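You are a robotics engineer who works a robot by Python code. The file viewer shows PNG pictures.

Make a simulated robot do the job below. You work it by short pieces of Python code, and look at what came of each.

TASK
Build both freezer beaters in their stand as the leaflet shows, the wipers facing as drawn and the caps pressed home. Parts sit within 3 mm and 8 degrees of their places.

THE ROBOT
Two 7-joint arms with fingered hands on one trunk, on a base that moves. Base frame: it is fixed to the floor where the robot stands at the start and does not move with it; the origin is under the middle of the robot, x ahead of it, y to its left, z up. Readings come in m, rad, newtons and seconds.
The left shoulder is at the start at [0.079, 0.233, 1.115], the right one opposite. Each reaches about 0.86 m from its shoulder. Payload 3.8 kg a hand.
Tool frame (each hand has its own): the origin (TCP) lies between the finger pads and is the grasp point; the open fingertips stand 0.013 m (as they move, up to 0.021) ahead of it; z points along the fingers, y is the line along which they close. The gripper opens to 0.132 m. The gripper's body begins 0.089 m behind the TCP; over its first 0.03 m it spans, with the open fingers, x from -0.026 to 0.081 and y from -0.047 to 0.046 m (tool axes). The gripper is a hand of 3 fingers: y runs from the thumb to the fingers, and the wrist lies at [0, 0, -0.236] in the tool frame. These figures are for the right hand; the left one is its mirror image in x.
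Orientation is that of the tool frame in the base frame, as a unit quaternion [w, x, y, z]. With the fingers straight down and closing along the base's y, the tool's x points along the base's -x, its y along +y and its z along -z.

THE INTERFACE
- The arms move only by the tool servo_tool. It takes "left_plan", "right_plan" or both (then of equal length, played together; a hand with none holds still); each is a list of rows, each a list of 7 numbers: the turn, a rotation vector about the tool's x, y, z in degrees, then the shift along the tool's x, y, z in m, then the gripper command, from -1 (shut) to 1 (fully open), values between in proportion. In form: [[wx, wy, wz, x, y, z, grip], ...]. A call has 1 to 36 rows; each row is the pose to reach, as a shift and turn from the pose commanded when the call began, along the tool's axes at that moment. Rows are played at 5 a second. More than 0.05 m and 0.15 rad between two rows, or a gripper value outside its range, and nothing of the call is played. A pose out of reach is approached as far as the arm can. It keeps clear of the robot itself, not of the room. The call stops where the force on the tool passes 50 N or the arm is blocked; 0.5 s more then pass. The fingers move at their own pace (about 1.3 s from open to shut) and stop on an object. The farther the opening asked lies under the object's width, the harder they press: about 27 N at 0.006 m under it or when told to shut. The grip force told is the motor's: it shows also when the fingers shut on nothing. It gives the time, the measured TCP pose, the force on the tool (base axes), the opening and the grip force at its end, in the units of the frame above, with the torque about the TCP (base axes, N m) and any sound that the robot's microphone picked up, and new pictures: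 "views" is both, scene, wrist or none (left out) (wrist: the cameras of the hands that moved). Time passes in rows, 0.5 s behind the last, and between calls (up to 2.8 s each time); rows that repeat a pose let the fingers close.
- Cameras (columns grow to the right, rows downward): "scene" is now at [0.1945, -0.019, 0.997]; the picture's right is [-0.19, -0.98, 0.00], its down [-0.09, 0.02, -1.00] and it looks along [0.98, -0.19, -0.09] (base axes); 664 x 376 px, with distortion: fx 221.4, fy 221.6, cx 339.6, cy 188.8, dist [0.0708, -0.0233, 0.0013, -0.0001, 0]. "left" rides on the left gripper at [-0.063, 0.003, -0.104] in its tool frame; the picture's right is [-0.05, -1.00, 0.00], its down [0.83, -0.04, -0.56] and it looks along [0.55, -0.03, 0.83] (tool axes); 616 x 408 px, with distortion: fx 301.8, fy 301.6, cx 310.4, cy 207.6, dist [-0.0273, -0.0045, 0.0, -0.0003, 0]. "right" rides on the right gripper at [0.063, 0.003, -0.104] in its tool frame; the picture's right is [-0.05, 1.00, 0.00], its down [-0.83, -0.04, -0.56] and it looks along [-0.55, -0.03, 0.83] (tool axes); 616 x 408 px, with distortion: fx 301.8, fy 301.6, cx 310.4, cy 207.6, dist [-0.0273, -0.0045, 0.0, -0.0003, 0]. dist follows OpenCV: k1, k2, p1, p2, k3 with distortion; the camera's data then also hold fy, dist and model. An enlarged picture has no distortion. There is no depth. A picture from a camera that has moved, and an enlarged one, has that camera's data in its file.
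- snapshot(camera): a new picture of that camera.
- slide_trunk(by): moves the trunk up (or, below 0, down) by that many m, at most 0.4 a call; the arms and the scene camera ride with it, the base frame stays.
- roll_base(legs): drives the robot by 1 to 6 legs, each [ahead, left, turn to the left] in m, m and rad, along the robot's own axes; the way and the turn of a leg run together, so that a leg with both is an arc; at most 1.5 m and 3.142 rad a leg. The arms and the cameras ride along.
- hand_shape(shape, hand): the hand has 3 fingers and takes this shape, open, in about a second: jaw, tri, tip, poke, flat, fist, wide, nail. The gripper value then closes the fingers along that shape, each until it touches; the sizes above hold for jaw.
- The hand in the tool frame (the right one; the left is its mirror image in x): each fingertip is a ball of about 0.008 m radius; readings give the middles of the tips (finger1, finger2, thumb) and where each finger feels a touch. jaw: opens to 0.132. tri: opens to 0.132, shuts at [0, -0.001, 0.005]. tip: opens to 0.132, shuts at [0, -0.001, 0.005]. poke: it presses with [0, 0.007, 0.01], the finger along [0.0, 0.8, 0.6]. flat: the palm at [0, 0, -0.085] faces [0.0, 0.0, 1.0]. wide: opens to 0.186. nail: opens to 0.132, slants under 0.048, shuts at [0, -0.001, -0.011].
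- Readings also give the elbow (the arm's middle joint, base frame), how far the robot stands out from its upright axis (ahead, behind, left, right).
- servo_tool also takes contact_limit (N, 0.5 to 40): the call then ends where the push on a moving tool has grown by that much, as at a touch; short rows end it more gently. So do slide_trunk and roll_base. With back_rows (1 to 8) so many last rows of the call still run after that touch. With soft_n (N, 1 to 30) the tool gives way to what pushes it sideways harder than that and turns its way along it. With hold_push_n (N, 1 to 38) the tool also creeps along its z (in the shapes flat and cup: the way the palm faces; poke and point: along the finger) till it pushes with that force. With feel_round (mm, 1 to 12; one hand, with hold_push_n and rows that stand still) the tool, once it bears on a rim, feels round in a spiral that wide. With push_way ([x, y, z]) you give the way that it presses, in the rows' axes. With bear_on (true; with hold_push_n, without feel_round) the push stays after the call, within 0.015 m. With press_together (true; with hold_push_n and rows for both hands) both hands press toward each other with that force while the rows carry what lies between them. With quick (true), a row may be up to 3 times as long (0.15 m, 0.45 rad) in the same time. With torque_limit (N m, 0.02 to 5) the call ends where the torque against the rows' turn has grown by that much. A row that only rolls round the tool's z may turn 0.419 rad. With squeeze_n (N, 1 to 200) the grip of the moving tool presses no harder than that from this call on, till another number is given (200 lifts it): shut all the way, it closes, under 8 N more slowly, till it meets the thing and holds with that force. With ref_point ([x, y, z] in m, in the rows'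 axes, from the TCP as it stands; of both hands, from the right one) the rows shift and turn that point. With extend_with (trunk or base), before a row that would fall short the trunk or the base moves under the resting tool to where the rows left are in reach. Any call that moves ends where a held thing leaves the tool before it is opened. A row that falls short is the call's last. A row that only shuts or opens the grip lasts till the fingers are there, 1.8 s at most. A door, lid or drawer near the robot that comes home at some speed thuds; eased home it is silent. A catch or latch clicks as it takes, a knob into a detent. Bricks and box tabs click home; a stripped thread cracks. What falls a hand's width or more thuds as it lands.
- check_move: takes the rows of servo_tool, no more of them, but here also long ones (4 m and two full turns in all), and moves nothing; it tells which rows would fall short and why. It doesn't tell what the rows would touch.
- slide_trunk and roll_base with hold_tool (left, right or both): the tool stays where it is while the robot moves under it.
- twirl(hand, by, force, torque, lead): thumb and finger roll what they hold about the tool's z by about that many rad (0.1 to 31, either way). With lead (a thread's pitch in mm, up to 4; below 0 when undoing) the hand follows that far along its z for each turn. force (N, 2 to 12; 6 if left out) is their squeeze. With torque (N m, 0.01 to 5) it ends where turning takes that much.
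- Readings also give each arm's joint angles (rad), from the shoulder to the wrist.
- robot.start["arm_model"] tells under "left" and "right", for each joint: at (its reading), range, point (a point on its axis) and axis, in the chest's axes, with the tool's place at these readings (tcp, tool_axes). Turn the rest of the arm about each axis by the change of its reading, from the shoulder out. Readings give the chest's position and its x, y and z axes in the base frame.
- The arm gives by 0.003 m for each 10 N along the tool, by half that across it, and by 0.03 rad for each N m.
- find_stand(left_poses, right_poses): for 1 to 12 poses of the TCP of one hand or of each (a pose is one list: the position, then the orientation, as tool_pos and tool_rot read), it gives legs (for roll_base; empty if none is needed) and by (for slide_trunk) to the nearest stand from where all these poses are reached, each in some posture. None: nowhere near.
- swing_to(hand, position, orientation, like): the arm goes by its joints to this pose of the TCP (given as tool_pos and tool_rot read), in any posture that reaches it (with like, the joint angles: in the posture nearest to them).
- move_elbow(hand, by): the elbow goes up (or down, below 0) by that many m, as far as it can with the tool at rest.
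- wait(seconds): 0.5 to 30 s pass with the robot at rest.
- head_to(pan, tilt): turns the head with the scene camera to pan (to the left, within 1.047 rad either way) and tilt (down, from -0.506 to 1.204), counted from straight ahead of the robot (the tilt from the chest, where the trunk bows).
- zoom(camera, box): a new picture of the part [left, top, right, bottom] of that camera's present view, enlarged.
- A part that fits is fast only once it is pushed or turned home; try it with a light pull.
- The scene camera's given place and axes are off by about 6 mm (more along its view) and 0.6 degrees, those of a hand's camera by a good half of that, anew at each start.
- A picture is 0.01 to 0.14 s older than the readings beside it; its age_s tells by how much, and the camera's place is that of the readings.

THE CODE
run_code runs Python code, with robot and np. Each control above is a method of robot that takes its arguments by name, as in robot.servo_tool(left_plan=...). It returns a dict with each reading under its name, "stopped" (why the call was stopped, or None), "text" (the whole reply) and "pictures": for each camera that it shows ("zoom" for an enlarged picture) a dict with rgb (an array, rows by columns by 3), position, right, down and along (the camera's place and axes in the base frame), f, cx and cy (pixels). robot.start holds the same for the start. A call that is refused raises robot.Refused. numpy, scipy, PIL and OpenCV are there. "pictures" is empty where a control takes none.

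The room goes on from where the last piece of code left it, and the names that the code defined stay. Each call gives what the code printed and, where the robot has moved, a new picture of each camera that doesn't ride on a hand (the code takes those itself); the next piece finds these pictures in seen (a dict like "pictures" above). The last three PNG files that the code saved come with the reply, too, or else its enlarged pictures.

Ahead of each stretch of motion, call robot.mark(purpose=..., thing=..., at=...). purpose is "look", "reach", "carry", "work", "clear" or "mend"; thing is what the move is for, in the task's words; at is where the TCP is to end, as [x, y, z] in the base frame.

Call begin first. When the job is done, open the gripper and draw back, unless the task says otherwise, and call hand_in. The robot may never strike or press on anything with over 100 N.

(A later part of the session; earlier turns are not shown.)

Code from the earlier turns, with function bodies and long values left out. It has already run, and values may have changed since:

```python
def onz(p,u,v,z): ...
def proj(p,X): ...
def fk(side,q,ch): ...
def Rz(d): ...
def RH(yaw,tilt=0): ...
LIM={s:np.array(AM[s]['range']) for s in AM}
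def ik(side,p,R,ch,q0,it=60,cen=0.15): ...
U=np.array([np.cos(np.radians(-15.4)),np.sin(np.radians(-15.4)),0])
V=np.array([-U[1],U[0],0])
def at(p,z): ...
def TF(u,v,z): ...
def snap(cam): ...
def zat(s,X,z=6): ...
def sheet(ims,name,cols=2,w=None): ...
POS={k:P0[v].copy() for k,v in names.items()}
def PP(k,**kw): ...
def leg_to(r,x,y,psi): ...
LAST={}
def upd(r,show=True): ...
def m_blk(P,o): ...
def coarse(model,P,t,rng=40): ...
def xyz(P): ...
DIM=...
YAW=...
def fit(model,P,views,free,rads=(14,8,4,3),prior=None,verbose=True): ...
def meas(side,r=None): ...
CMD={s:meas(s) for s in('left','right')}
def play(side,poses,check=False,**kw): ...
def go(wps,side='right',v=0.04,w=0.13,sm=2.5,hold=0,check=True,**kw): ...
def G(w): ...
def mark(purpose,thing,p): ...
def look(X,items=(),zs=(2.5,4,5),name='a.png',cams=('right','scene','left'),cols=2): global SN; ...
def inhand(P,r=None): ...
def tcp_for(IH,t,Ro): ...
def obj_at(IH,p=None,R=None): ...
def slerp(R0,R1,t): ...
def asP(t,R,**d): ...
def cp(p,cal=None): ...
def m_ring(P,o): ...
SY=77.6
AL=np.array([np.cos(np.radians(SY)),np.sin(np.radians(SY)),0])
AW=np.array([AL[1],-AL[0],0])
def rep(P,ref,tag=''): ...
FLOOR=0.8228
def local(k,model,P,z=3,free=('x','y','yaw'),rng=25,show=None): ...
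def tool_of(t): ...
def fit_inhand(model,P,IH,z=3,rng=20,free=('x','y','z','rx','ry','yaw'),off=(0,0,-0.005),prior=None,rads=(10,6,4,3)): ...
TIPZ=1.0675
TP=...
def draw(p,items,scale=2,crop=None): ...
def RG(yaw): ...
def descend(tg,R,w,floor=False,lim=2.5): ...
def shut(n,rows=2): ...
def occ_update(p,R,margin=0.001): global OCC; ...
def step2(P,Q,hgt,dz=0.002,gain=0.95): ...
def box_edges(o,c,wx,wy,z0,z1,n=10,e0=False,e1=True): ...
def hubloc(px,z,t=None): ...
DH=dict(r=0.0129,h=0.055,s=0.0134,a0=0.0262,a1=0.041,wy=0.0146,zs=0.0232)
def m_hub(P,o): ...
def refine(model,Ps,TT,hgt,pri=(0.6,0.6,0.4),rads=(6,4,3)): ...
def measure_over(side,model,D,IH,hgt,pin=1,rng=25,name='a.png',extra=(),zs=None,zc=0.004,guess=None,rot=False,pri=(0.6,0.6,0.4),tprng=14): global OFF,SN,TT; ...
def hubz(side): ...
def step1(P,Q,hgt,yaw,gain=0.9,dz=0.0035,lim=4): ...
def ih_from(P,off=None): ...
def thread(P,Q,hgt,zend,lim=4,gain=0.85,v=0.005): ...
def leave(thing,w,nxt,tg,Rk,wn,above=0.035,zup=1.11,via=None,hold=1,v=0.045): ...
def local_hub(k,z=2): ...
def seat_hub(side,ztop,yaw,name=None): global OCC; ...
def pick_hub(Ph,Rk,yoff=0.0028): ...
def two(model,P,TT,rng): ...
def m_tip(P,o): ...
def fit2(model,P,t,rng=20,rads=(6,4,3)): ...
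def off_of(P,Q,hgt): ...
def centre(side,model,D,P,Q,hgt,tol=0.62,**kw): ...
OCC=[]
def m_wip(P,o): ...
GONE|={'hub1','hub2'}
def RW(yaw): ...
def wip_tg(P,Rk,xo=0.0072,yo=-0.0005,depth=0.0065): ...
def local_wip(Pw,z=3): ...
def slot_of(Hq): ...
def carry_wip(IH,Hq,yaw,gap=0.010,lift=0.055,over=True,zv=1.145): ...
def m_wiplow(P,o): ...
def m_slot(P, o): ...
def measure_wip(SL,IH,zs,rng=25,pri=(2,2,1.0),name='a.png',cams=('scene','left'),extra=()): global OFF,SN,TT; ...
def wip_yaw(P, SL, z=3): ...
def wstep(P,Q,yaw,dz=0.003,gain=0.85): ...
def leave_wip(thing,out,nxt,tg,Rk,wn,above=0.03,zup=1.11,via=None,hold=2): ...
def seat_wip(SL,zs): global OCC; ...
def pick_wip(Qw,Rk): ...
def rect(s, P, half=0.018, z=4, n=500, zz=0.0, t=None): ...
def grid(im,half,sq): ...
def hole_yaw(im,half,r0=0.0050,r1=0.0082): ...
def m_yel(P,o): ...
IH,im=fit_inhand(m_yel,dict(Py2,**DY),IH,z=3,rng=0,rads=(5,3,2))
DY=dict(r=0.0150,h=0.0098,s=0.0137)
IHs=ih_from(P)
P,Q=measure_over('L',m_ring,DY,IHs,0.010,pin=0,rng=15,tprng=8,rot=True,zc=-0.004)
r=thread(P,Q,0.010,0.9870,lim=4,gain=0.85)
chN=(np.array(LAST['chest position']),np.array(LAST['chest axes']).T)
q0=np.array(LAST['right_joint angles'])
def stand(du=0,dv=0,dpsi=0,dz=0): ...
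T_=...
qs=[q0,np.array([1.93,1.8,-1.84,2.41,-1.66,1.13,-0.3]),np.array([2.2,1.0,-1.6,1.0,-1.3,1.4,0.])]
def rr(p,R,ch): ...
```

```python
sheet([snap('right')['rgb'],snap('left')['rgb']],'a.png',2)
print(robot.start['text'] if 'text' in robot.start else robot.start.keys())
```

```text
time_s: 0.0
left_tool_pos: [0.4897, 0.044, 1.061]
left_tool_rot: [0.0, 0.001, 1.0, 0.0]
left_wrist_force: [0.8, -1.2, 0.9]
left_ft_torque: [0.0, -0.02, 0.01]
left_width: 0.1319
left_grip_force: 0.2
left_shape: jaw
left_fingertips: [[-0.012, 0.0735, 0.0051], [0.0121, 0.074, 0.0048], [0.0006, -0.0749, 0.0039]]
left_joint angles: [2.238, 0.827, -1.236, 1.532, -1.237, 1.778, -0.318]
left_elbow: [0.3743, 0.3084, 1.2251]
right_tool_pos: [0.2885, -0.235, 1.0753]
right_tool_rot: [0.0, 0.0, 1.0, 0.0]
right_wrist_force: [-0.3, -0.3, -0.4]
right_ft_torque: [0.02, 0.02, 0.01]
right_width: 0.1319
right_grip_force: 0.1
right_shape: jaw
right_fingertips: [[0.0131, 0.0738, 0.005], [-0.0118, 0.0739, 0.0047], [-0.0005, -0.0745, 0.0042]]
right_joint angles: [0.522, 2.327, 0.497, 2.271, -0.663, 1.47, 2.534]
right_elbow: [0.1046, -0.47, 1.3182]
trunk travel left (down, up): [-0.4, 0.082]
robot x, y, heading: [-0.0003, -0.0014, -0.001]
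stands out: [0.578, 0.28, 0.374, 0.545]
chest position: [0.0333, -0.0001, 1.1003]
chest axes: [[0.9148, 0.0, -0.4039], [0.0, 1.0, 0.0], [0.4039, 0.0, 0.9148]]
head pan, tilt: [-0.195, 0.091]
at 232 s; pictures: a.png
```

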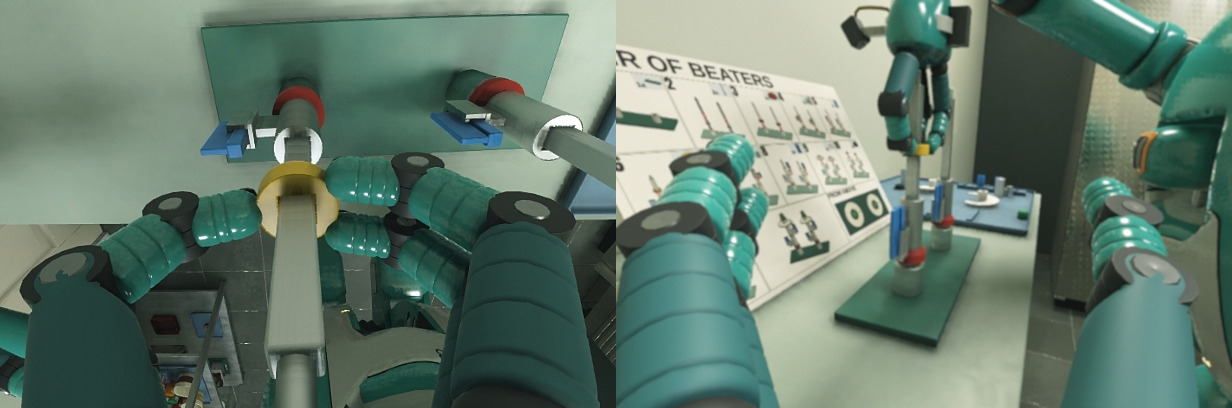

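```python
s=snap('right'); z1=robot.zoom(camera='right',box=[0,204,308,408])['pictures']['zoom']; z2=robot.zoom(camera='right',box=[240,204,548,408])['pictures']['zoom']
sheet([z1['rgb'],z2['rgb']],'a.png',2)
for uv in[(335,235),(345,260),(330,290),(380,265),(380,300),(210,225),(240,330),(240,380)]:
    X=onz(cp(s),*uv,0.0); X2=onz(cp(s),*uv,0.3); print(uv,'floor u %.2f v %.2f | z=.3 u %.2f v %.2f'%(X@U,X@V,X2@U,X2@V))
X=onz(cp(s),120,222,0.82); print('table edge',X@U,X@V)
import os; print(sorted(os.listdir('.')))
```

```text
(335, 235) floor u -0.12 v 0.21 | z=.3 u 0.12 v 0.25
(345, 260) floor u -0.27 v 0.15 | z=.3 u 0.01 v 0.21
(330, 290) floor u -0.48 v 0.22 | z=.3 u -0.15 v 0.26
(380, 265) floor u -0.31 v -0.02 | z=.3 u -0.02 v 0.08
(380, 300) floor u -0.57 v -0.06 | z=.3 u -0.21 v 0.06
(210, 225) floor u -0.05 v 0.77 | z=.3 u 0.16 v 0.66
(240, 330) floor u -0.81 v 0.73 | z=.3 u -0.38 v 0.63
(240, 380) floor u -1.37 v 0.79 | z=.3 u -0.79 v 0.68
table edge 0.545080045766408 0.5619013004398332
['.link', '.mark', '.new', '.shown', 'a.png', 'b.png', 'c.png', 'now.json', 'pics', 'printed.txt']
at 232 s; pictures: a.png
```

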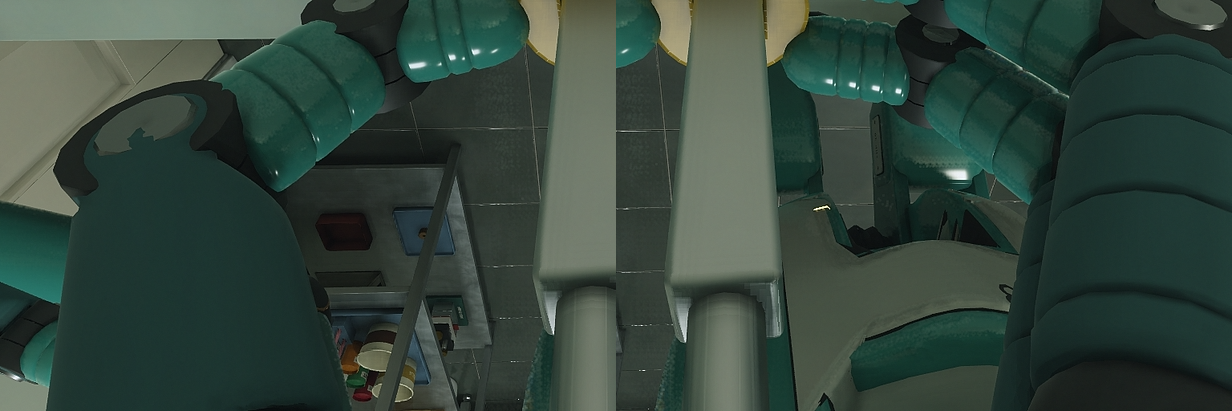

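```python
T2={'yel2':[(at(POS['yel2'],FLOOR),RH(-30))],'hub3':[(at(POS['hub3'],0.8746),RH(20))],'hub4':[(at(POS['hub4'],0.8746),RH(y)) for y in(40,)],
 'wip2':[(at(POS['wip2'],0.868),RW(-15.5))],'aug1':[(at(POS['aug1'],0.86),RH(10))],
 'blk1':[(at(POS['blk1'],FLOOR),RH(-30))],'grn1_0':[(at(POS['grn1'],FLOOR),RH(0))],'grn1-30':[(at(POS['grn1'],FLOOR),RH(-30))],'grn1-60':[(at(POS['grn1'],FLOOR),RH(-60))],'grn2_75':[(at(POS['grn2'],FLOOR),RH(75))],'grn2-105':[(at(POS['grn2'],FLOOR),RH(-105))],'grn2_0':[(at(POS['grn2'],FLOOR),RH(0))],
 'Lhi':[(at(POS['sockL'],1.15),RH(-102))],'Rhi':[(at(POS['sockR'],1.15),RH(-102))],'Llo':[(at(POS['sockL'],0.99),RH(-102))],'Rlo':[(at(POS['sockR'],0.99),RH(-12))],
 'Lwip':[(at(POS['sockL'],1.04)-AL*0.044,RW(-102.4))],'Rwip':[(at(POS['sockR'],1.01)-AL*0.044,RW(-102.4))]}
print(' '*22,' '.join('%7s'%k for k in T2))
for st in[(0,0,0,0),(-0.012,-0.04,10,0),(-0.012,-0.06,10,0),(-0.012,-0.08,8,0),(-0.012,-0.08,12,0),(-0.012,-0.06,14,0),(-0.012,-0.03,15,0),(-0.012,0,15,0),(-0.012,-0.12,10,0)]:
    print('%22s'%(st,),' '.join('%7s'%rr(*v[0],stand(*st)) for v in T2.values()))
```

```text
yel2    hub3    hub4    wip2    aug1    blk1  grn1_0 grn1-30 grn1-60 grn2_75 grn2-105  grn2_0     Lhi     Rhi     Llo     Rlo    Lwip    Rwip
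          (0, 0, 0, 0)     X14    0.52     X27    0.62    0.40     X18     X12     X12     X12    X112    0.49    0.49    0.26    0.27    0.53    0.54    0.45    0.48
(-0.012, -0.04, 10, 0)    0.61    0.36    0.32    0.39    0.28    0.41     X64     X64     X64     X47    0.72    0.70    0.25    0.26    0.53    0.53    0.45    0.48
(-0.012, -0.06, 10, 0)    0.62    0.34    0.43    0.41    0.26    0.34     X63     X63     X63     X27    0.72    0.71    0.24    0.26    0.53    0.53    0.45    0.49
 (-0.012, -0.08, 8, 0)    0.51    0.31    0.46    0.41    0.27     X08     X45     X45     X45     X10    0.72    0.70    0.21    0.27    0.51    0.53    0.43    0.50
(-0.012, -0.08, 12, 0)    0.63    0.28    0.54    0.37    0.22    0.47     X74     X74     X74     X07    0.75    0.74    0.23    0.26    0.52    0.53    0.45    0.50
(-0.012, -0.06, 14, 0)    0.65    0.27    0.50    0.29    0.21    0.62     X92     X92     X92     X26    0.76    0.75    0.25    0.25    0.53    0.53    0.46    0.49
(-0.012, -0.03, 15, 0)    0.65    0.21    0.39    0.25    0.23    0.63     X97     X97     X97     X56    0.76    0.75    0.27    0.24    0.54    0.52    0.46    0.47
    (-0.012, 0, 15, 0)    0.65    0.20    0.20    0.24    0.28    0.64     X87     X87     X87     X89    0.73    0.73    0.27    0.22    0.55    0.45    0.46    0.45
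(-0.012, -0.12, 10, 0)    0.61    0.23    0.54    0.32    0.23     X08     X43     X43     X43    0.10    0.74    0.73    0.14    0.27    0.48    0.53    0.42    0.50
at 232 s; pictures: none, as the robot has not moved
```

```python
qL=np.array(LAST['left_joint angles']); pL,RL_=meas('left'); print('left arm at new stand',ik('left',pL,RL_,stand(-0.012,-0.05,10.5),qL)[:3])
p0,R0=CMD['right']; mark('clear','yellow spacer',at(p0,1.11))
r=play('right',[(p0,R0,G(0.040))])
r=go([(at(p0,1.09),R0,G(0.040),0.03),(at(p0,1.12)-0.04*V,R0,G(0.040),0.03)],sm=1.5)
print([l for l in r['text'].split('\n') if 'sound' in l.lower() or 'hear' in l.lower()])
def seat_ring(side,model,D,ztop,yaw,rng=20,zs=None):
    global OCC
    OCC=[]; s_=POS['sock'+side]; P=asP(at(s_,ztop),Rz(yaw),**D); SN_={c:snap(c) for c in('scene','left')}
    TT_=[zat(SN_[c],xyz(P)-[0,0,D['h']/2],z) for c,z in zip(('scene','left'),zs or ((4,6) if side=='L' else (6,6)))]
    def m(P,o):
        X=np.vstack([e[0] for e in model(P,o)]); Tn=np.vstack([e[1] for e in model(P,o)]); rr_=np.hypot(X[:,0],X[:,1]); u=o[:2]/np.linalg.norm(o[:2])
        bad=(rr_<0.0105)|((X[:,:2]@u<0)&(np.abs(X[:,0]*u[1]-X[:,1]*u[0])<0.009)); return [(np.where(bad[:,None],np.nan,X),Tn)]
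    Q,Ps,zp=two(m,P,TT_,rng); rep(Q,at(s_,ztop),'seat '+side); print('   z views',np.round(zp,4))
    return Q,[draw(t,[(m,p)],1) for t,p in zip(TT_,Ps)]
YL,ims=seat_ring('L',m_ring,DY,0.9508,SY); sheet(ims,'a.png',2)
```

```text
left arm at new stand (array([ 0.4602,  0.4838,  0.6258,  1.7444, -0.8132,  1.6019, -2.6522]), np.float64(2.2887833992611187e-16), np.float64(0.3497311772717011))
r t=233.3 tcp [0.7477 0.1729 0.9868] err(mm) [-0.4  1.2 -0.2] rot(deg) [0.04 0.27 0.01] F [0.0, -0.5, -0.3] T [0.0, 0.0, 0.0] w=0.0394 gf=0.0 elbow(u,v,z) 0.63 0.08 1.25 q [2.42, 0.4, -1.54, 1.44, -1.11, 1.46, -0.13]
   | left_mean force: [-0.09, 0.09, -0.04] | right_mean force: [0.01, 0.01, -0.01] | right joints allow a turn about the tool's z of: [3.665, -2.967]
r t=235.1 tcp [0.7358 0.1341 1.1188] err(mm) [-1.7  0.9 -1.2] rot(deg) [0.01 0.05 0.13] F [0.6, -0.4, 0.3] T [0.01, 0.01, 0.02] w=0.0396 gf=0.0 elbow(u,v,z) 0.60 0.04 1.31 q [2.6, 0.54, -1.44, 1.35, -0.96, 1.7, -0.23]
   | right joints allow a turn about the tool's z of: [3.491, -2.793]
[]
seat L offset away 0.54 left -0.36 up -0.26 mm | lean away 0.00 left 0.00 deg | yaw-SY 0.00 | med 0.73 in 0.66
   z views [0.9505 0.9502]
at 235 s; pictures: scene, a.png
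```

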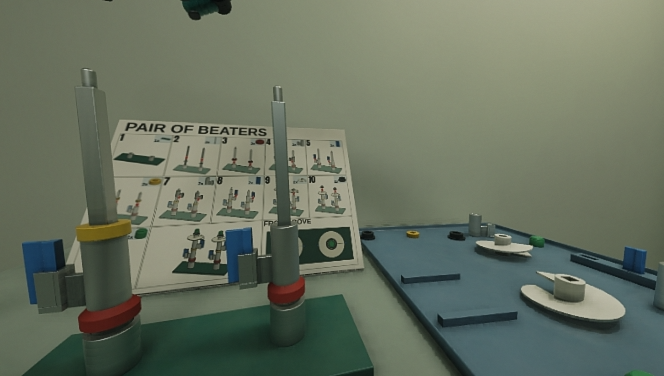

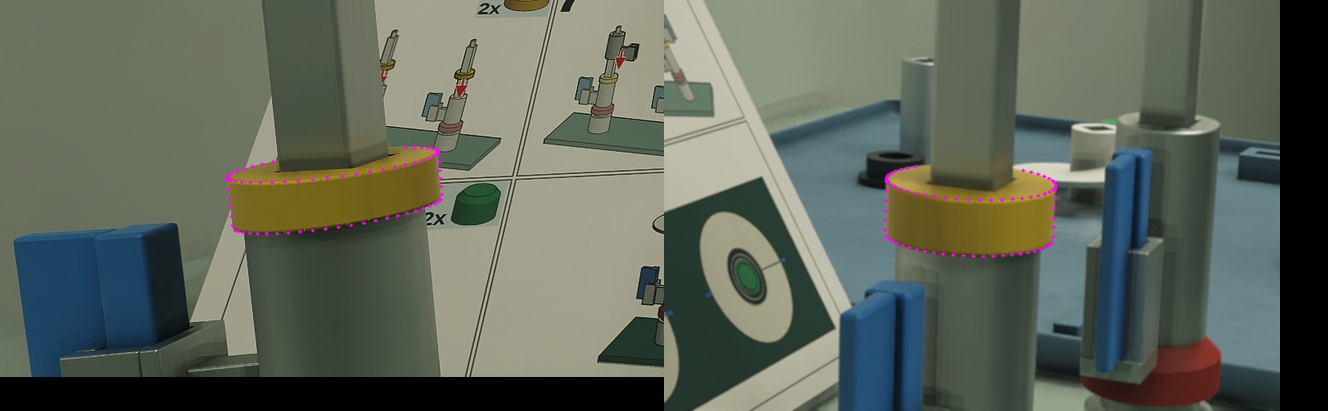

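```python
def tips_now(rng=40,name=None,cams=('scene','left')):
    global OCC
    OCC=[]; SN_={c:snap(c) for c in cams}; out={}; ims=[]
    for side in 'LR':
        tp=dict(TP[side],pin=1); TT_=[zat(SN_[c],xyz(tp)+[0,0,0.0],z) for c,z in zip(cams,(4 if side=='L' else 6,6))]
        Q,Qs,zq=two(m_tip,tp,TT_,rng); d=(xyz(Q)-at(POS['sock'+side],1.054))*1000; out[side]=xyz(Q)
        print(side,'tip away %.2f left %.2f up %.2f'%(d@AW,d@AL,d[2]),[round(q['_in'],2) for q in Qs],np.round(zq,4)); ims+=[draw(t,[(m_tip,q)],1) for t,q in zip(TT_,Qs)]
    if name: sheet(ims,name,2)
    return out
TIP0=tips_now(); REF0={'yelL':xyz(YL)}
x0,y0,h0=LAST['robot x, y, heading']; b=np.array([x0,y0,0])-0.012*U-0.05*V; psi=np.degrees(h0)+10.5
leg=leg_to(LAST,b[0],b[1],psi); print(leg)
mark('reach','yellow spacer',at(POS['yel2'],FLOOR))
r=upd(robot.roll_base(legs=[leg],hold_tool='left'))
CMD['right']=meas('right'); CMD['left']=meas('left')
TIP1=tips_now(rng=60,name='a.png')
```

```text
L tip away 0.36 left 0.08 up 0.14 [0.93, 0.93] [1.0541 1.0537]
R tip away -0.10 left 4.50 up 0.26 [0.58, 0.85] [1.0543 1.0533]
[-0.017509101896201328, -0.048423583956172786, 0.18325957145940458]
time_s: 237.5
left_tool_pos: [0.7164, 0.3724, 0.9926]
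left_tool_rot: [0.605, 0.39, 0.439, -0.538]
left_wrist_force: [0.1, -0.7, 0.0]
left_ft_torque: [0.0, -0.01, -0.02]
left_width: 0.1319
left_grip_force: 0.1
left_shape: jaw
left_fingertips: [[-0.012, 0.0735, 0.0051], [0.0121, 0.074, 0.0048], [0.0006, -0.0749, 0.0039]]
left_joint angles: [0.382, 0.621, 0.506, 1.751, -0.681, 1.477, -2.77]
left_elbow: [0.4091, 0.5397, 0.83]
right_tool_pos: [0.7079, 0.1657, 1.1196]
right_tool_rot: [0.015, 1.0, -0.011, 0.004]
right_wrist_force: [0.0, -0.2, 0.4]
right_ft_torque: [-0.01, 0.01, 0.01]
right_width: 0.0396
right_grip_force: 0.1
right_shape: nail
right_fingertips: [[0.0125, 0.0277, -0.0104], [-0.0117, 0.0281, -0.0113], [-0.0004, -0.0291, -0.0119]]
right_joint angles: [2.597, 0.539, -1.443, 1.346, -0.967, 1.698, -0.229]
right_elbow: [0.6084, -0.1034, 1.3096]
trunk travel left (down, up): [-0.4, 0.082]
robot x, y, heading: [0.2881, 0.1114, -0.071]
stands out: [0.503, 0.28, 0.561, 0.295]
chest position: [0.3197, 0.1111, 1.102]
chest axes: [[0.9127, -0.0618, -0.4038], [0.0676, 0.9977, 0.0002], [0.4029, -0.0275, 0.9148]]
head pan, tilt: [-0.195, 0.091]
stops so far: 1
L tip away 2.45 left 1.01 up 0.69 [0.89, 0.88] [1.0547 1.0542]
R tip away 2.46 left 4.25 up 1.00 [0.84, 0.88] [1.055  1.0535]
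at 238 s; pictures: scene, a.png
```

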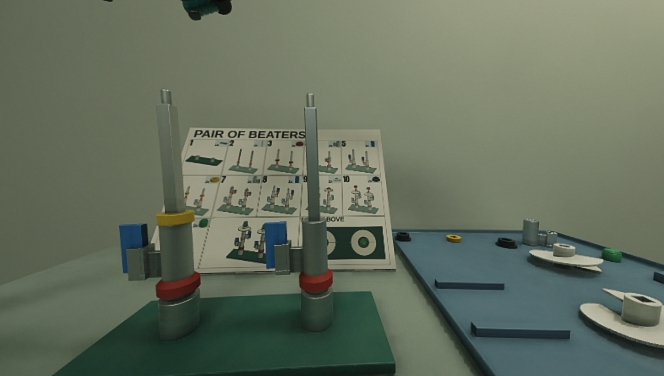

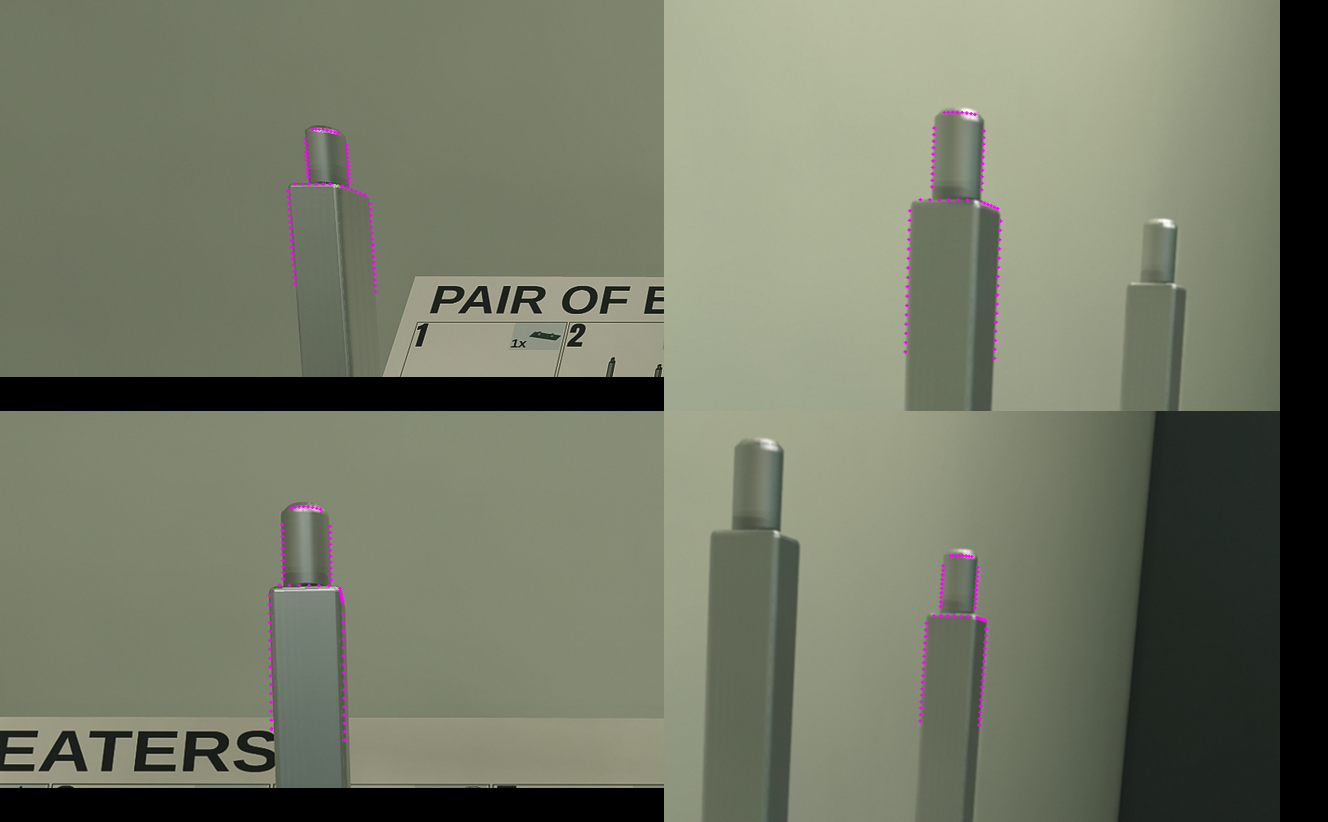

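```python
OCC=[]; SN={c:snap(c) for c in('scene','left')}
YL2,ims=seat_ring('L',m_ring,DY,0.9508,SY,rng=40); print('yellow L shift',((xyz(YL2)-REF0['yelL'])*1000).round(2))
for k in 'LR': print(k,((TIP1[k]-TIP0[k])*1000).round(2))
s=SN['scene']; 
for k,m,D in(('yel2',m_ring,DY),('blk1',m_blk,DIM['blk'][1]),('blk2',m_blk,DIM['blk'][1]),('hub4',m_hub,DH)):
    P_=dict(PP(k),yaw=YAW.get(k,0.),**D); t=zat(s,xyz(P_)-[0,0,0.005],6); Q_=fit(m,coarse(m,P_,t,25),[t],['x','y','z'],rads=(6,4,3),verbose=False,prior={'x':0.003}); 
    d=proj(cp(t),xyz(Q_))[0]-proj(cp(t),xyz(P_))[0]; print(k,'px',d.round(1),'mm',(d*np.linalg.norm(xyz(P_)-s['position'])/cp(t)['f']*1000).round(1)); 
    if k in('yel2','blk1'): ims.append(draw(t,[(m,Q_)],1))
sheet(ims,'a.png',2)
for uv in[(390,231),(120,238),(60,253)]:
    X=onz(cp(s),*uv,0.82); print(uv,X@U,X@V)
```

```text
seat L offset away 2.76 left 0.67 up -0.62 mm | lean away 0.00 left 0.00 deg | yaw-SY 0.00 | med 0.68 in 0.71
   z views [0.9502 0.9507]
yellow L shift [ 2.4   0.52 -0.36]
L [2.24 0.46 0.56]
R [ 2.44 -0.8   0.73]
yel2 px [0.7 0.3] mm [0.3 0.2]
blk1 px [ 0.5 -0.1] mm [ 0.2 -0. ]
blk2 px [ 1.  -0.1] mm [ 0.5 -0.1]
hub4 px [0.8 0.1] mm [0.4 0.1]
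(390, 231) 1.0599149284860585 0.06470744350445809
(120, 238) 1.0159333507224793 0.7579526500808899
(60, 253) 0.9165101014185058 0.7846695982978134
at 238 s; pictures: a.png
```

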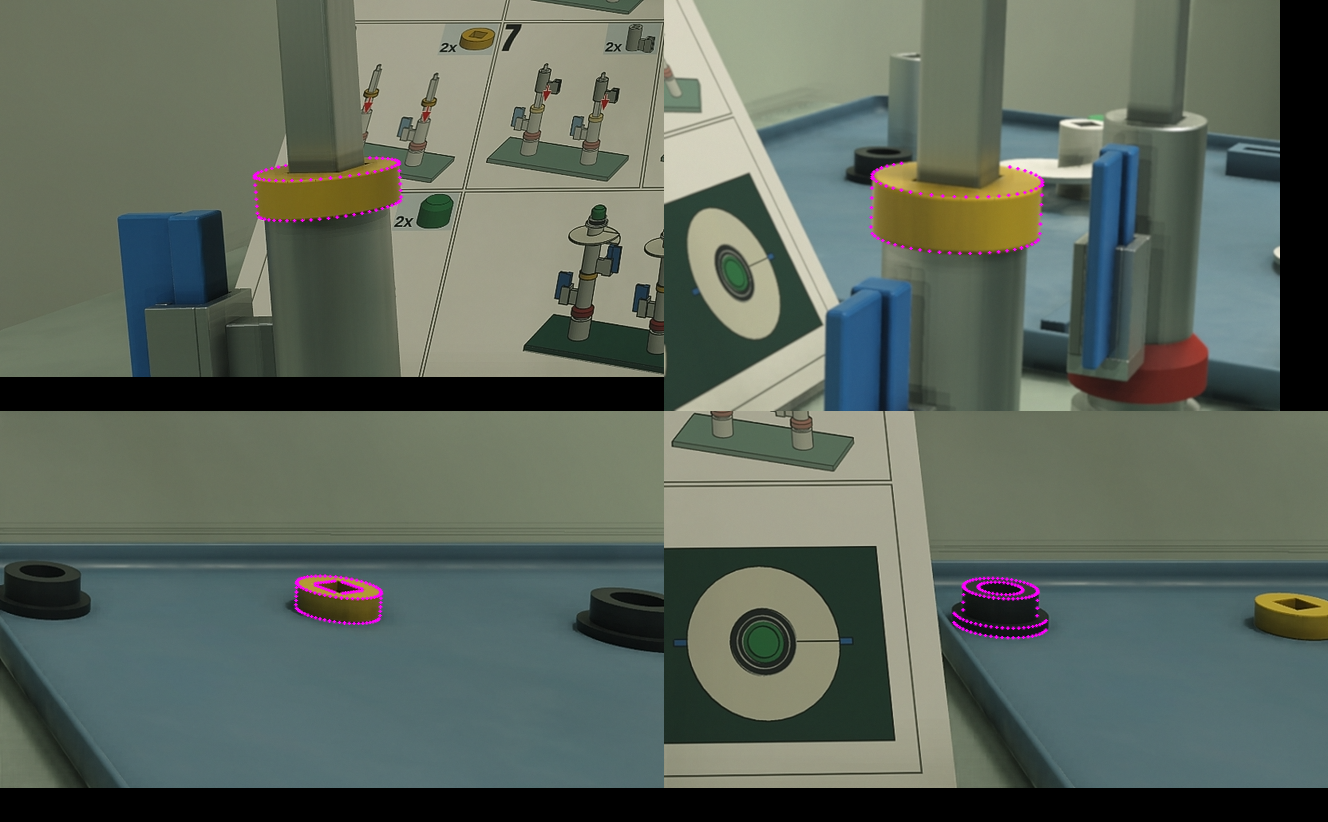

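```python
s=SN['scene']; t=zat(s,POS['yel2']-[0,0,0.005],6); im=t['rgb'].astype(float); 
prof=im[60:150,200:460].mean((1,2)); print(np.round(prof,1))
for v in(105,110,114,118,122,126,130,133): X=onz(cp(t),330,v,0.82); X2=onz(cp(t),330,v,FLOOR+0.012); print(v,round(X@U,3),round(X2@U,3))
t2=zat(SN['left'],TF(1.05,-0.2,0.83),4); sheet([np.clip((im-60)*2.5,0,255).astype(np.uint8),t2['rgb']],'a.png',2)
```

```text
[106.6 106.4 106.3 106.3 106.3 106.3 106.3 106.3 106.3 106.3 106.3 106.2 106.2 106.1 106.2 106.3 106.2 106.2 106.2 106.2 106.3 106.2 106.1 106.2 106.1 106.1
 106.1 106.1 106.1 106.  106.  106.1 106.  106.1 106.1 106.1 106.2 106.2 106.3 106.2 106.2 106.2 106.3 106.3 106.2 106.3 106.3 106.3 106.3 106.2 106.2  99.9
 100.9 106.1 104.9 106.9  99.1  88.2 100.7  99.2  94.5 103.8  97.3  86.1  97.6 103.3 102.  102.  102.1 101.1  98.6  92.3  89.8 107.2  82.6  66.4  69.   66.1
  64.8  64.   63.1  62.7  60.7  59.2  57.8  56.3  55.6  56.4  60.2  64.4]
105 1.134 1.076
110 1.124 1.066
114 1.116 1.059
118 1.108 1.052
122 1.1 1.045
126 1.093 1.038
130 1.086 1.032
133 1.08 1.027
at 238 s; pictures: a.png
```

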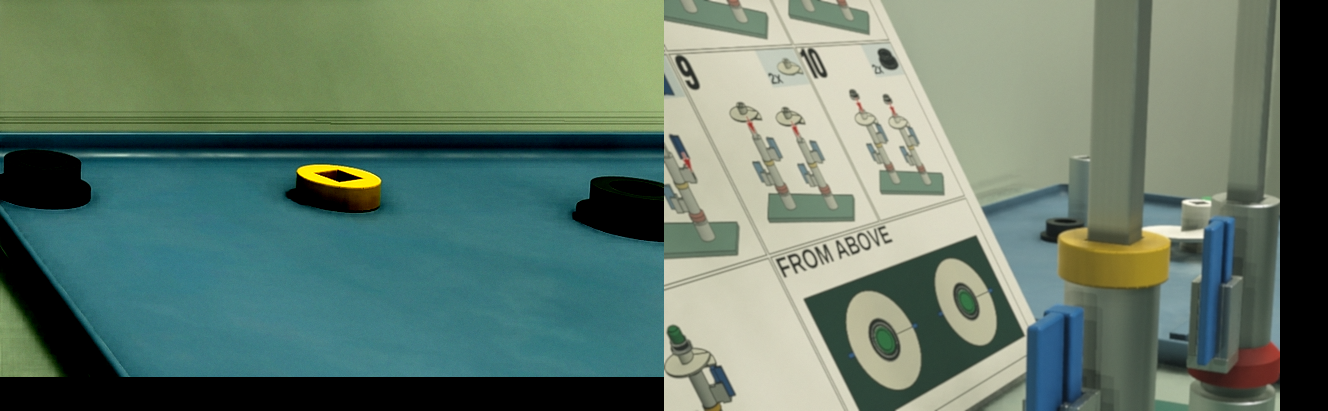

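```python
def enh(im,lo=2,hi=98):
    a,b=np.percentile(im,[lo,hi]); return np.clip((im.astype(float)-a)/(b-a)*255,0,255).astype(np.uint8)
zA=robot.zoom(camera='scene',box=[0,200,200,313])['pictures']['zoom']; zA['cam']='scene'
zB=robot.zoom(camera='scene',box=[464,170,664,283])['pictures']['zoom']; zB['cam']='scene'
zC=robot.zoom(camera='left',box=[230,100,430,232])['pictures']['zoom']; zC['cam']='left'
sheet([enh(zA['rgb']),enh(zB['rgb']),enh(zC['rgb']),snap('right')['rgb']],'a.png',2)
```

```text
at 238 s; pictures: a.png
```

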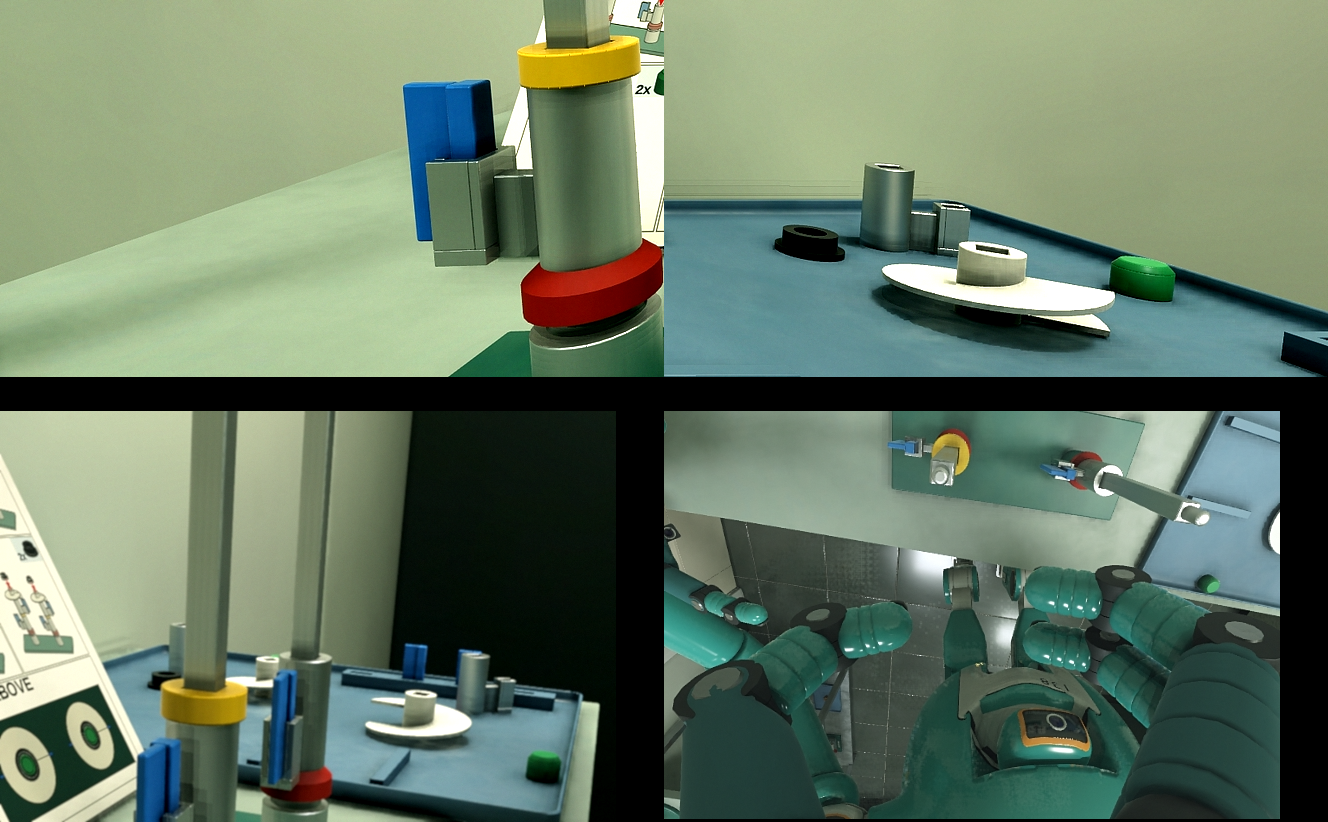

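```python
for z_,uv in((zC,(95,240)),(zC,(125,231)),(zC,(110,238)),(zA,(497,117)),(zA,(400,150)),(zB,(100,186)),(zB,(100,192)),(zB,(255,190))):
    X=onz(cp(z_),*uv,0.82); print(z_['cam'],uv,'u %.3f v %.3f'%(X@U,X@V))
zD=robot.zoom(camera='scene',box=[120,212,200,257])['pictures']['zoom']; zD['cam']='scene'
zE=robot.zoom(camera='left',box=[245,160,305,200])['pictures']['zoom']; zE['cam']='left'
sheet([enh(zD['rgb'],25,80),enh(zE['rgb'],30,90)],'a.png',2)
```

```text
left (95, 240) u 1.112 v -0.304
left (125, 231) u 1.115 v -0.384
left (110, 238) u 1.105 v -0.327
scene (497, 117) u 1.042 v 0.709
scene (400, 150) u 0.962 v 0.711
scene (100, 186) u 1.127 v -0.253
scene (100, 192) u 1.106 v -0.240
scene (255, 190) u 1.113 v -0.380
at 238 s; pictures: a.png
```

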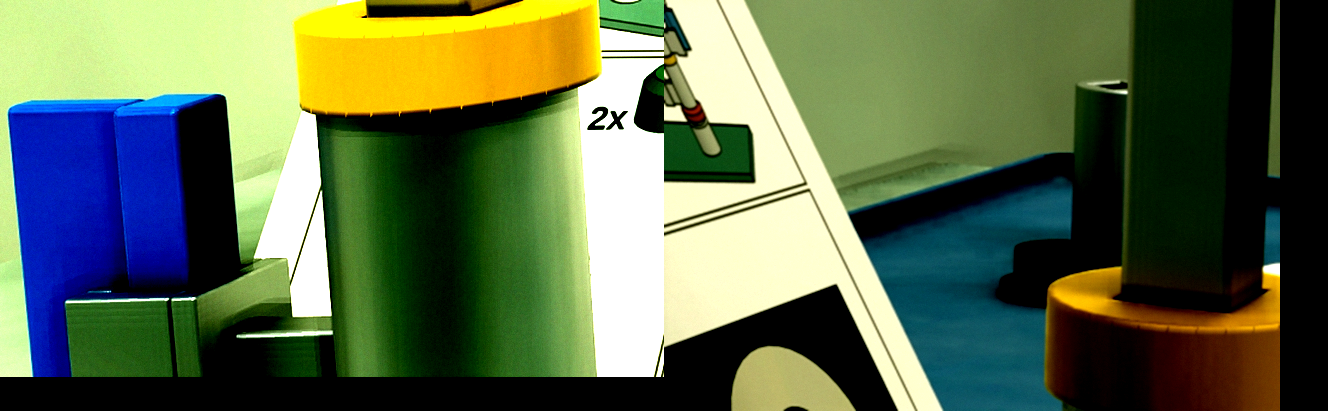

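```python
SOCK0={k:POS['sock'+k].copy() for k in 'LR'}
for k in 'LR':
    POS['sock'+k]=POS['sock'+k]+(TIP1[k]-TIP0[k])*[1,1,0]; TP[k].update(x=TIP1[k][0],y=TIP1[k][1],z=TIP1[k][2])
Rk=RH(-15); tg=at(POS['yel2'],FLOOR+0.0005); p0,R0=CMD['right']; mark('reach','yellow spacer',tg)
r=go([(TF(0.72,0.04,1.115),slerp(R0,Rk,0.6),G(0.04),0.045),(tg+[0,0,0.11]-0.02*U,Rk,G(0.04),0.045),(tg+[0,0,0.033],Rk,G(0.04),0.022)],hold=1)
pt,Rt=tool_of(snap('right')); occ_update(pt,Rt)
Py,t=local('yel2',m_yel,dict(PP('yel2'),yaw=3.5,**DY),z=3)
s=snap('right'); print('hole yaw',Py['yaw']+hole_yaw(rect(s,Py,z=4),0.018))
sheet([draw(t,[(m_yel,Py)],1),s['rgb']],'a.png',2)
```

```text
r t=242.1 tcp [ 0.9211 -0.3196  0.8563] err(mm) [-0.2  0.7  0. ] rot(deg) [0.13 0.1  0.18] F [0.3, 0.7, -0.3] T [0.01, 0.04, -0.03] w=0.0396 gf=0.1 elbow(u,v,z) 0.68 -0.12 1.13 q [1.86, 0.98, -1.58, 0.68, -1.29, 1.44, -1.29]
   | right joints allow a turn about the tool's z of: [4.363, -1.745]
yel2 shift mm [-0.4 -1.8  0. ]  x=0.9208 y=-0.3221 z=0.8325 yaw=5.67 r=0.0150 h=0.0098 s=0.0137 _med=0.80 _n=104.00 _in=0.55
hole yaw 5.073846559341799
at 242 s; pictures: scene, a.png
```

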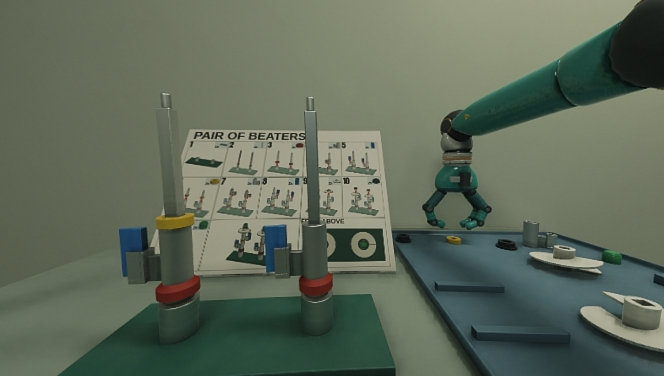

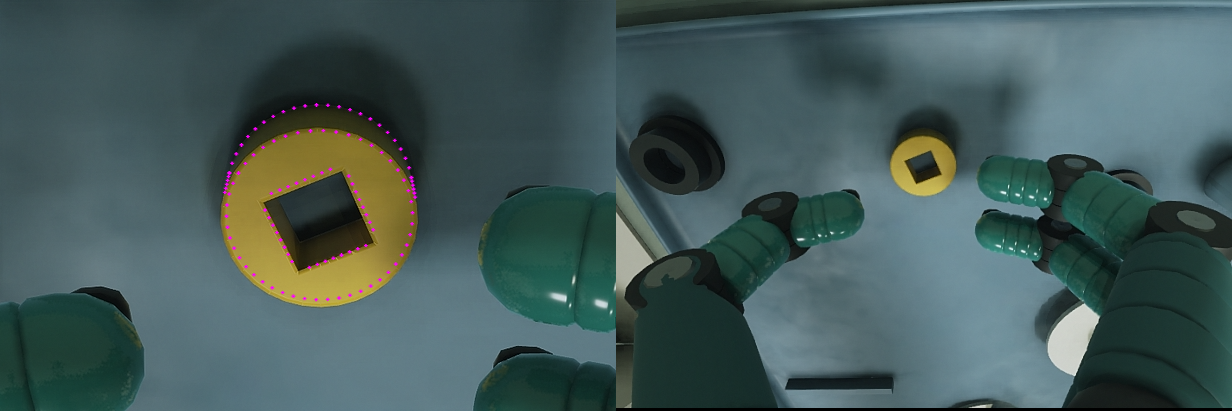

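```python
Py,t=local('yel2',m_ring,dict(Py,yaw=5.1,r=0.0152,s=0.0129),z=3,free=('x','y'))
Pf=fit(m_ring,Py,[t],['x','y','z'],rads=(6,4,3)); 
Pb,tb=local('blk1',m_blk,dict(PP('blk1'),yaw=0.,**DIM['blk'][1]),z=2.5,free=('x','y')); S_far=snap('right')
for uv in[(5,150),(30,200),(60,262),(40,30),(200,22),(400,12)]:
    X=onz(cp(S_far),*uv,FLOOR+0.012); print(uv,'u %.3f v %.3f'%(X@U,X@V))
imb=draw(tb,[(m_blk,Pb)],1)
c=xyz(Py); r=descend(at(c,FLOOR+0.0005),Rk,0.040,floor=True,lim=3)
s=snap('right'); pt,Rt=tool_of(s); occ_update(pt,Rt)
Py2,t=local('yel2',m_ring,Py,z=3,free=('x','y')); ih=Rt.T@(xyz(Py2)-pt); print('in hand',(ih*1000).round(1))
if r['stopped'] and np.abs(ih[:2]).max()<0.003 and ih[2]<-0.008:
    p0,R0=CMD['right']
    r=play('right',[(p0,R0,G(0.040))]*2+[(p0,R0,-1.0)]*6,squeeze_n=8,hold_push_n=3.5)
    CMD['right']=(at(p0,CMD['right'][0][2]),R0); print(r['right_fingertips'])
IH,im=fit_inhand(m_yel,dict(Py2,**DY),inhand(Py2),z=3,rng=20)
sheet([im,imb],'a.png',2)
```

```text
yel2 shift mm [-0.5  0.2  0. ]  x=0.9203 y=-0.3219 z=0.8325 yaw=5.10 r=0.0152 h=0.0098 s=0.0129 _med=0.30 _n=114.00 _in=0.96
 x=0.9202 y=-0.3219 z=0.8322 yaw=5.10 r=0.0152 h=0.0098 s=0.0129 _med=0.24 _n=114.00 _in=0.97
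blk1 shift mm [ 0.1 -0.2  0. ]  x=0.9595 y=-0.2112 z=0.8366 yaw=0.00 r=0.0150 ri=0.0090 rf=0.0190 h=0.0150 hf=0.0040 _med=0.82 _n=133.00 _in=0.60
(5, 150) u 0.989 v 0.069
(30, 200) u 0.963 v 0.072
(60, 262) u 0.921 v 0.078
(40, 30) u 1.034 v 0.028
(200, 22) u 1.032 v -0.031
(400, 12) u 1.032 v -0.101
r t=245.1 tcp [ 0.9208 -0.3213  0.8225] err(mm) [0. 0. 0.] rot(deg) [0. 0. 0.] F [-0.6, -0.7, 1.9] T [-0.07, -0.01, -0.03] w=0.0397 gf=0.1 elbow(u,v,z) 0.68 -0.12 1.11 q [1.8, 0.95, -1.57, 0.65, -1.29, 1.39, -1.31]
   | right_touch: [[0.0127, 0.0241, -0.0016], [-0.0107, 0.0238, -0.0019], -] | right joints allow a turn about the tool's z of: [4.363, -1.571] | stopped in row 11 (right hand): the force on the tool changed by as much as was asked; the commanded pose now lies on the row's line, as far along as the tool got
yel2 shift mm [1.1 0.4 0. ]  x=0.9215 y=-0.3216 z=0.8325 yaw=5.10 r=0.0152 h=0.0098 s=0.0129 _med=1.11 _n=114.00 _in=0.46
in hand [  0.3   0.4 -10.8]
r t=247.2 tcp [ 0.9221 -0.3211  0.8218] err(mm) [0. 0. 0.] rot(deg) [0. 0. 0.] F [0.6, -1.4, 4.8] T [-0.06, -0.02, 0.0] w=0.0218 gf=8.2 elbow(u,v,z) 0.68 -0.12 1.11 q [1.8, 0.95, -1.57, 0.65, -1.29, 1.38, -1.31]
   | left_mean force: [-0.03, -0.07, 0.02] | right_mean force: [-0.05, -0.68, 2.84] | right_touch: [[0.009, 0.0145, -0.0063], [-0.008, 0.0124, -0.0068], [0.0011, -0.0157, -0.0117]] | right joints allow a turn about the tool's z of: [4.363, -1.571]
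[[0.0117, 0.0172, -0.0113], [-0.0118, 0.0183, -0.0113], [0.0007, -0.0221, -0.0113]]
in hand: pos mm [  1.78   1.03 -14.06] change deg [ 2.38 -1.67 -5.95] axis [1.79 2.29] med 0.78 in 0.61
at 247 s; pictures: scene, a.png
```

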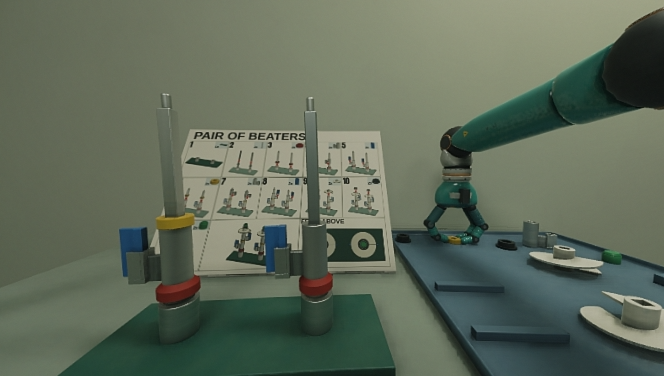

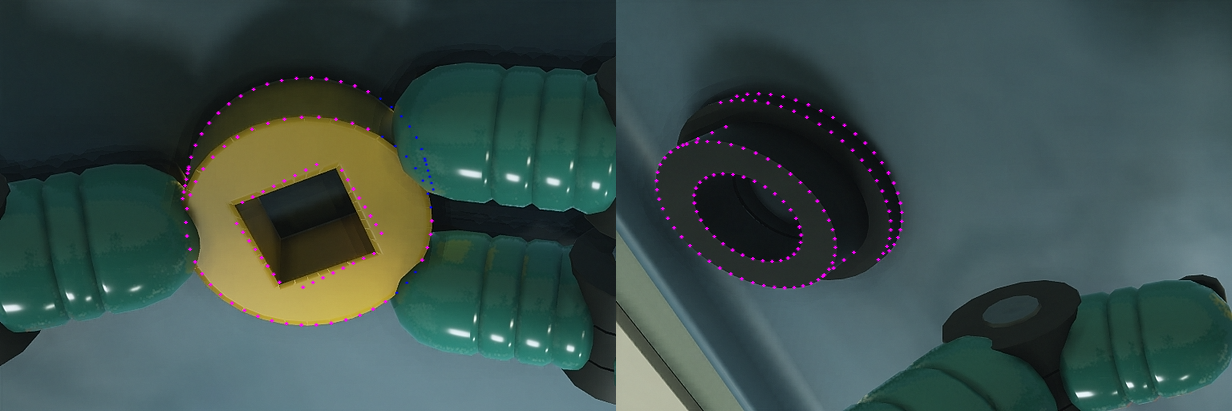

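```python
GONE.add('yel2')
def carry(side,IH,hgt,yaw,lift=0.07,via=(),gap=0.006,hold=2,v=0.04,vv=0.11,fr=None):
    s_=xyz(TP[side]); pT,RT=tcp_for(IH,at(s_,TIPZ+gap+hgt),Rz(yaw)); p0,R0=CMD['right']; zv=pT[2]+0.028
    wps=([(p0+[0,0,0.025],R0,-1,0.01),(p0+[0,0,lift],R0,-1,0.03)] if lift else [])+[(p,slerp(R0,RT,f),-1) for p,f in via]
    wps+=[(TF(0.70,vv,zv),slerp(R0,RT,fr or (0.9 if side=='R' else 0.75)),-1),(at(pT,zv-0.008),RT,-1),(pT,RT,-1,0.012)]
    return go(wps,hold=hold,v=v)
def yel_inhand(IH):
    D1=dict(r=0.0152,h=0.0098,s=0.0129); IH,im=fit_inhand(m_ring,D1,IH,z=3,rng=20,free=('x','y','z'))
    for _ in range(2):
        s=snap('right'); pt,Rt=tool_of(s); a=hole_yaw(rect(s,asP(*obj_at(IH,pt,Rt)),z=4),0.018); print('  hole turned',round(a,1)); IH=(IH[0],IH[1]@Rz(a))
        if _==0: IH,im=fit_inhand(m_ring,D1,IH,z=3,rng=0,free=('x','y','z','rx','ry'),rads=(5,3,2),prior={'rx':1.5,'ry':1.5})
    return IH,im
IH=inhand(Py2); pT,RT=tcp_for(IH,at(xyz(TP['R']),TIPZ+0.016),Rz(SY-90)); mark('carry','yellow spacer',pT)
p0,R0=CMD['right']
r=play('right',[(p0+[0,0,z],R0,-1) for z in(0.004,0.011,0.019,0.027,0.035)])
IH,im=yel_inhand(IH)
assert r['right_width']>0.017 and IH[0][2]<-0.008
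p0,R0=CMD['right']
r=carry('R',IH,0.010,SY-90,lift=0,via=[(p0+[0,0,0.05]-0.015*U,0.0)],vv=0.08)
IH,im=yel_inhand(IH)
OFF=np.zeros(3); P,Q=measure_over('R',m_ring,DY,IH,0.010,rng=35,rot=True,extra=[im])
```

```text
r t=248.9 tcp [ 0.9193 -0.3218  0.8549] err(mm) [-1.5 -0.5 -1.9] rot(deg) [ 0.11 -0.01 -0.  ] F [0.2, 0.6, -0.2] T [0.0, -0.02, -0.01] w=0.0215 gf=8.2 elbow(u,v,z) 0.68 -0.12 1.13 q [1.85, 0.99, -1.57, 0.69, -1.3, 1.44, -1.29]
   | right_touch: [[0.0074, 0.0129, -0.0081], [-0.0064, 0.0128, -0.007], [0.0011, -0.0156, -0.0115]] | right joints allow a turn about the tool's z of: [4.363, -1.745]
in hand: pos mm [  0.23   0.79 -11.07] change deg [-0. -0.  0.] axis [0. 0.] med 0.40 in 0.84
  hole turned 0.6
in hand: pos mm [  0.1    0.8  -10.83] change deg [ 1.02 -0.23  0.  ] axis [0.23 1.02] med 0.26 in 0.90
  hole turned -0.2
r t=253.2 tcp [0.7226 0.044  1.0691] err(mm) [ 1.5  1.1 -3.6] rot(deg) [-0.01 -0.07 -0.05] F [0.0, -0.4, -0.4] T [-0.02, 0.03, -0.03] w=0.0212 gf=7.9 elbow(u,v,z) 0.65 -0.06 1.28 q [2.43, 0.89, -1.45, 1.7, -1.05, 1.62, 0.27]
   | left_mean force: [-0.19, 0.51, 0.0] | right_mean force: [-0.19, -0.08, -0.08] | right_touch: [[0.0084, 0.013, -0.0068], [-0.0067, 0.0118, -0.0068], [0.0014, -0.014, -0.0125]] | right joints allow a turn about the tool's z of: [2.967, -3.316]
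in hand: pos mm [ -0.26   0.31 -10.28] change deg [ 0.  0. -0.] axis [0.23 1.02] med 0.47 in 0.84
  hole turned -1.0
in hand: pos mm [ -0.33   0.37 -10.15] change deg [1.37 0.03 0.01] axis [0.19 2.39] med 0.37 in 0.93
  hole turned -0.0
side views turn it by [ 0.12  0.1  -0.1 ]
tip away -0.13 left 4.82 up 0.95 ([0.9, 0.95]) | part fits [(0.58, 0.68), (0.81, 0.6)] dz views -0.37 | hand off [ 3.8  1.8 -1.3]
bottom vs shoulder: offset away 3.21 left 3.09 up 16.57 mm | lean away -0.38 left -1.38 deg | yaw-SY -91.20 | med 0.58 in 0.68
at 253 s; pictures: scene, a.png
```

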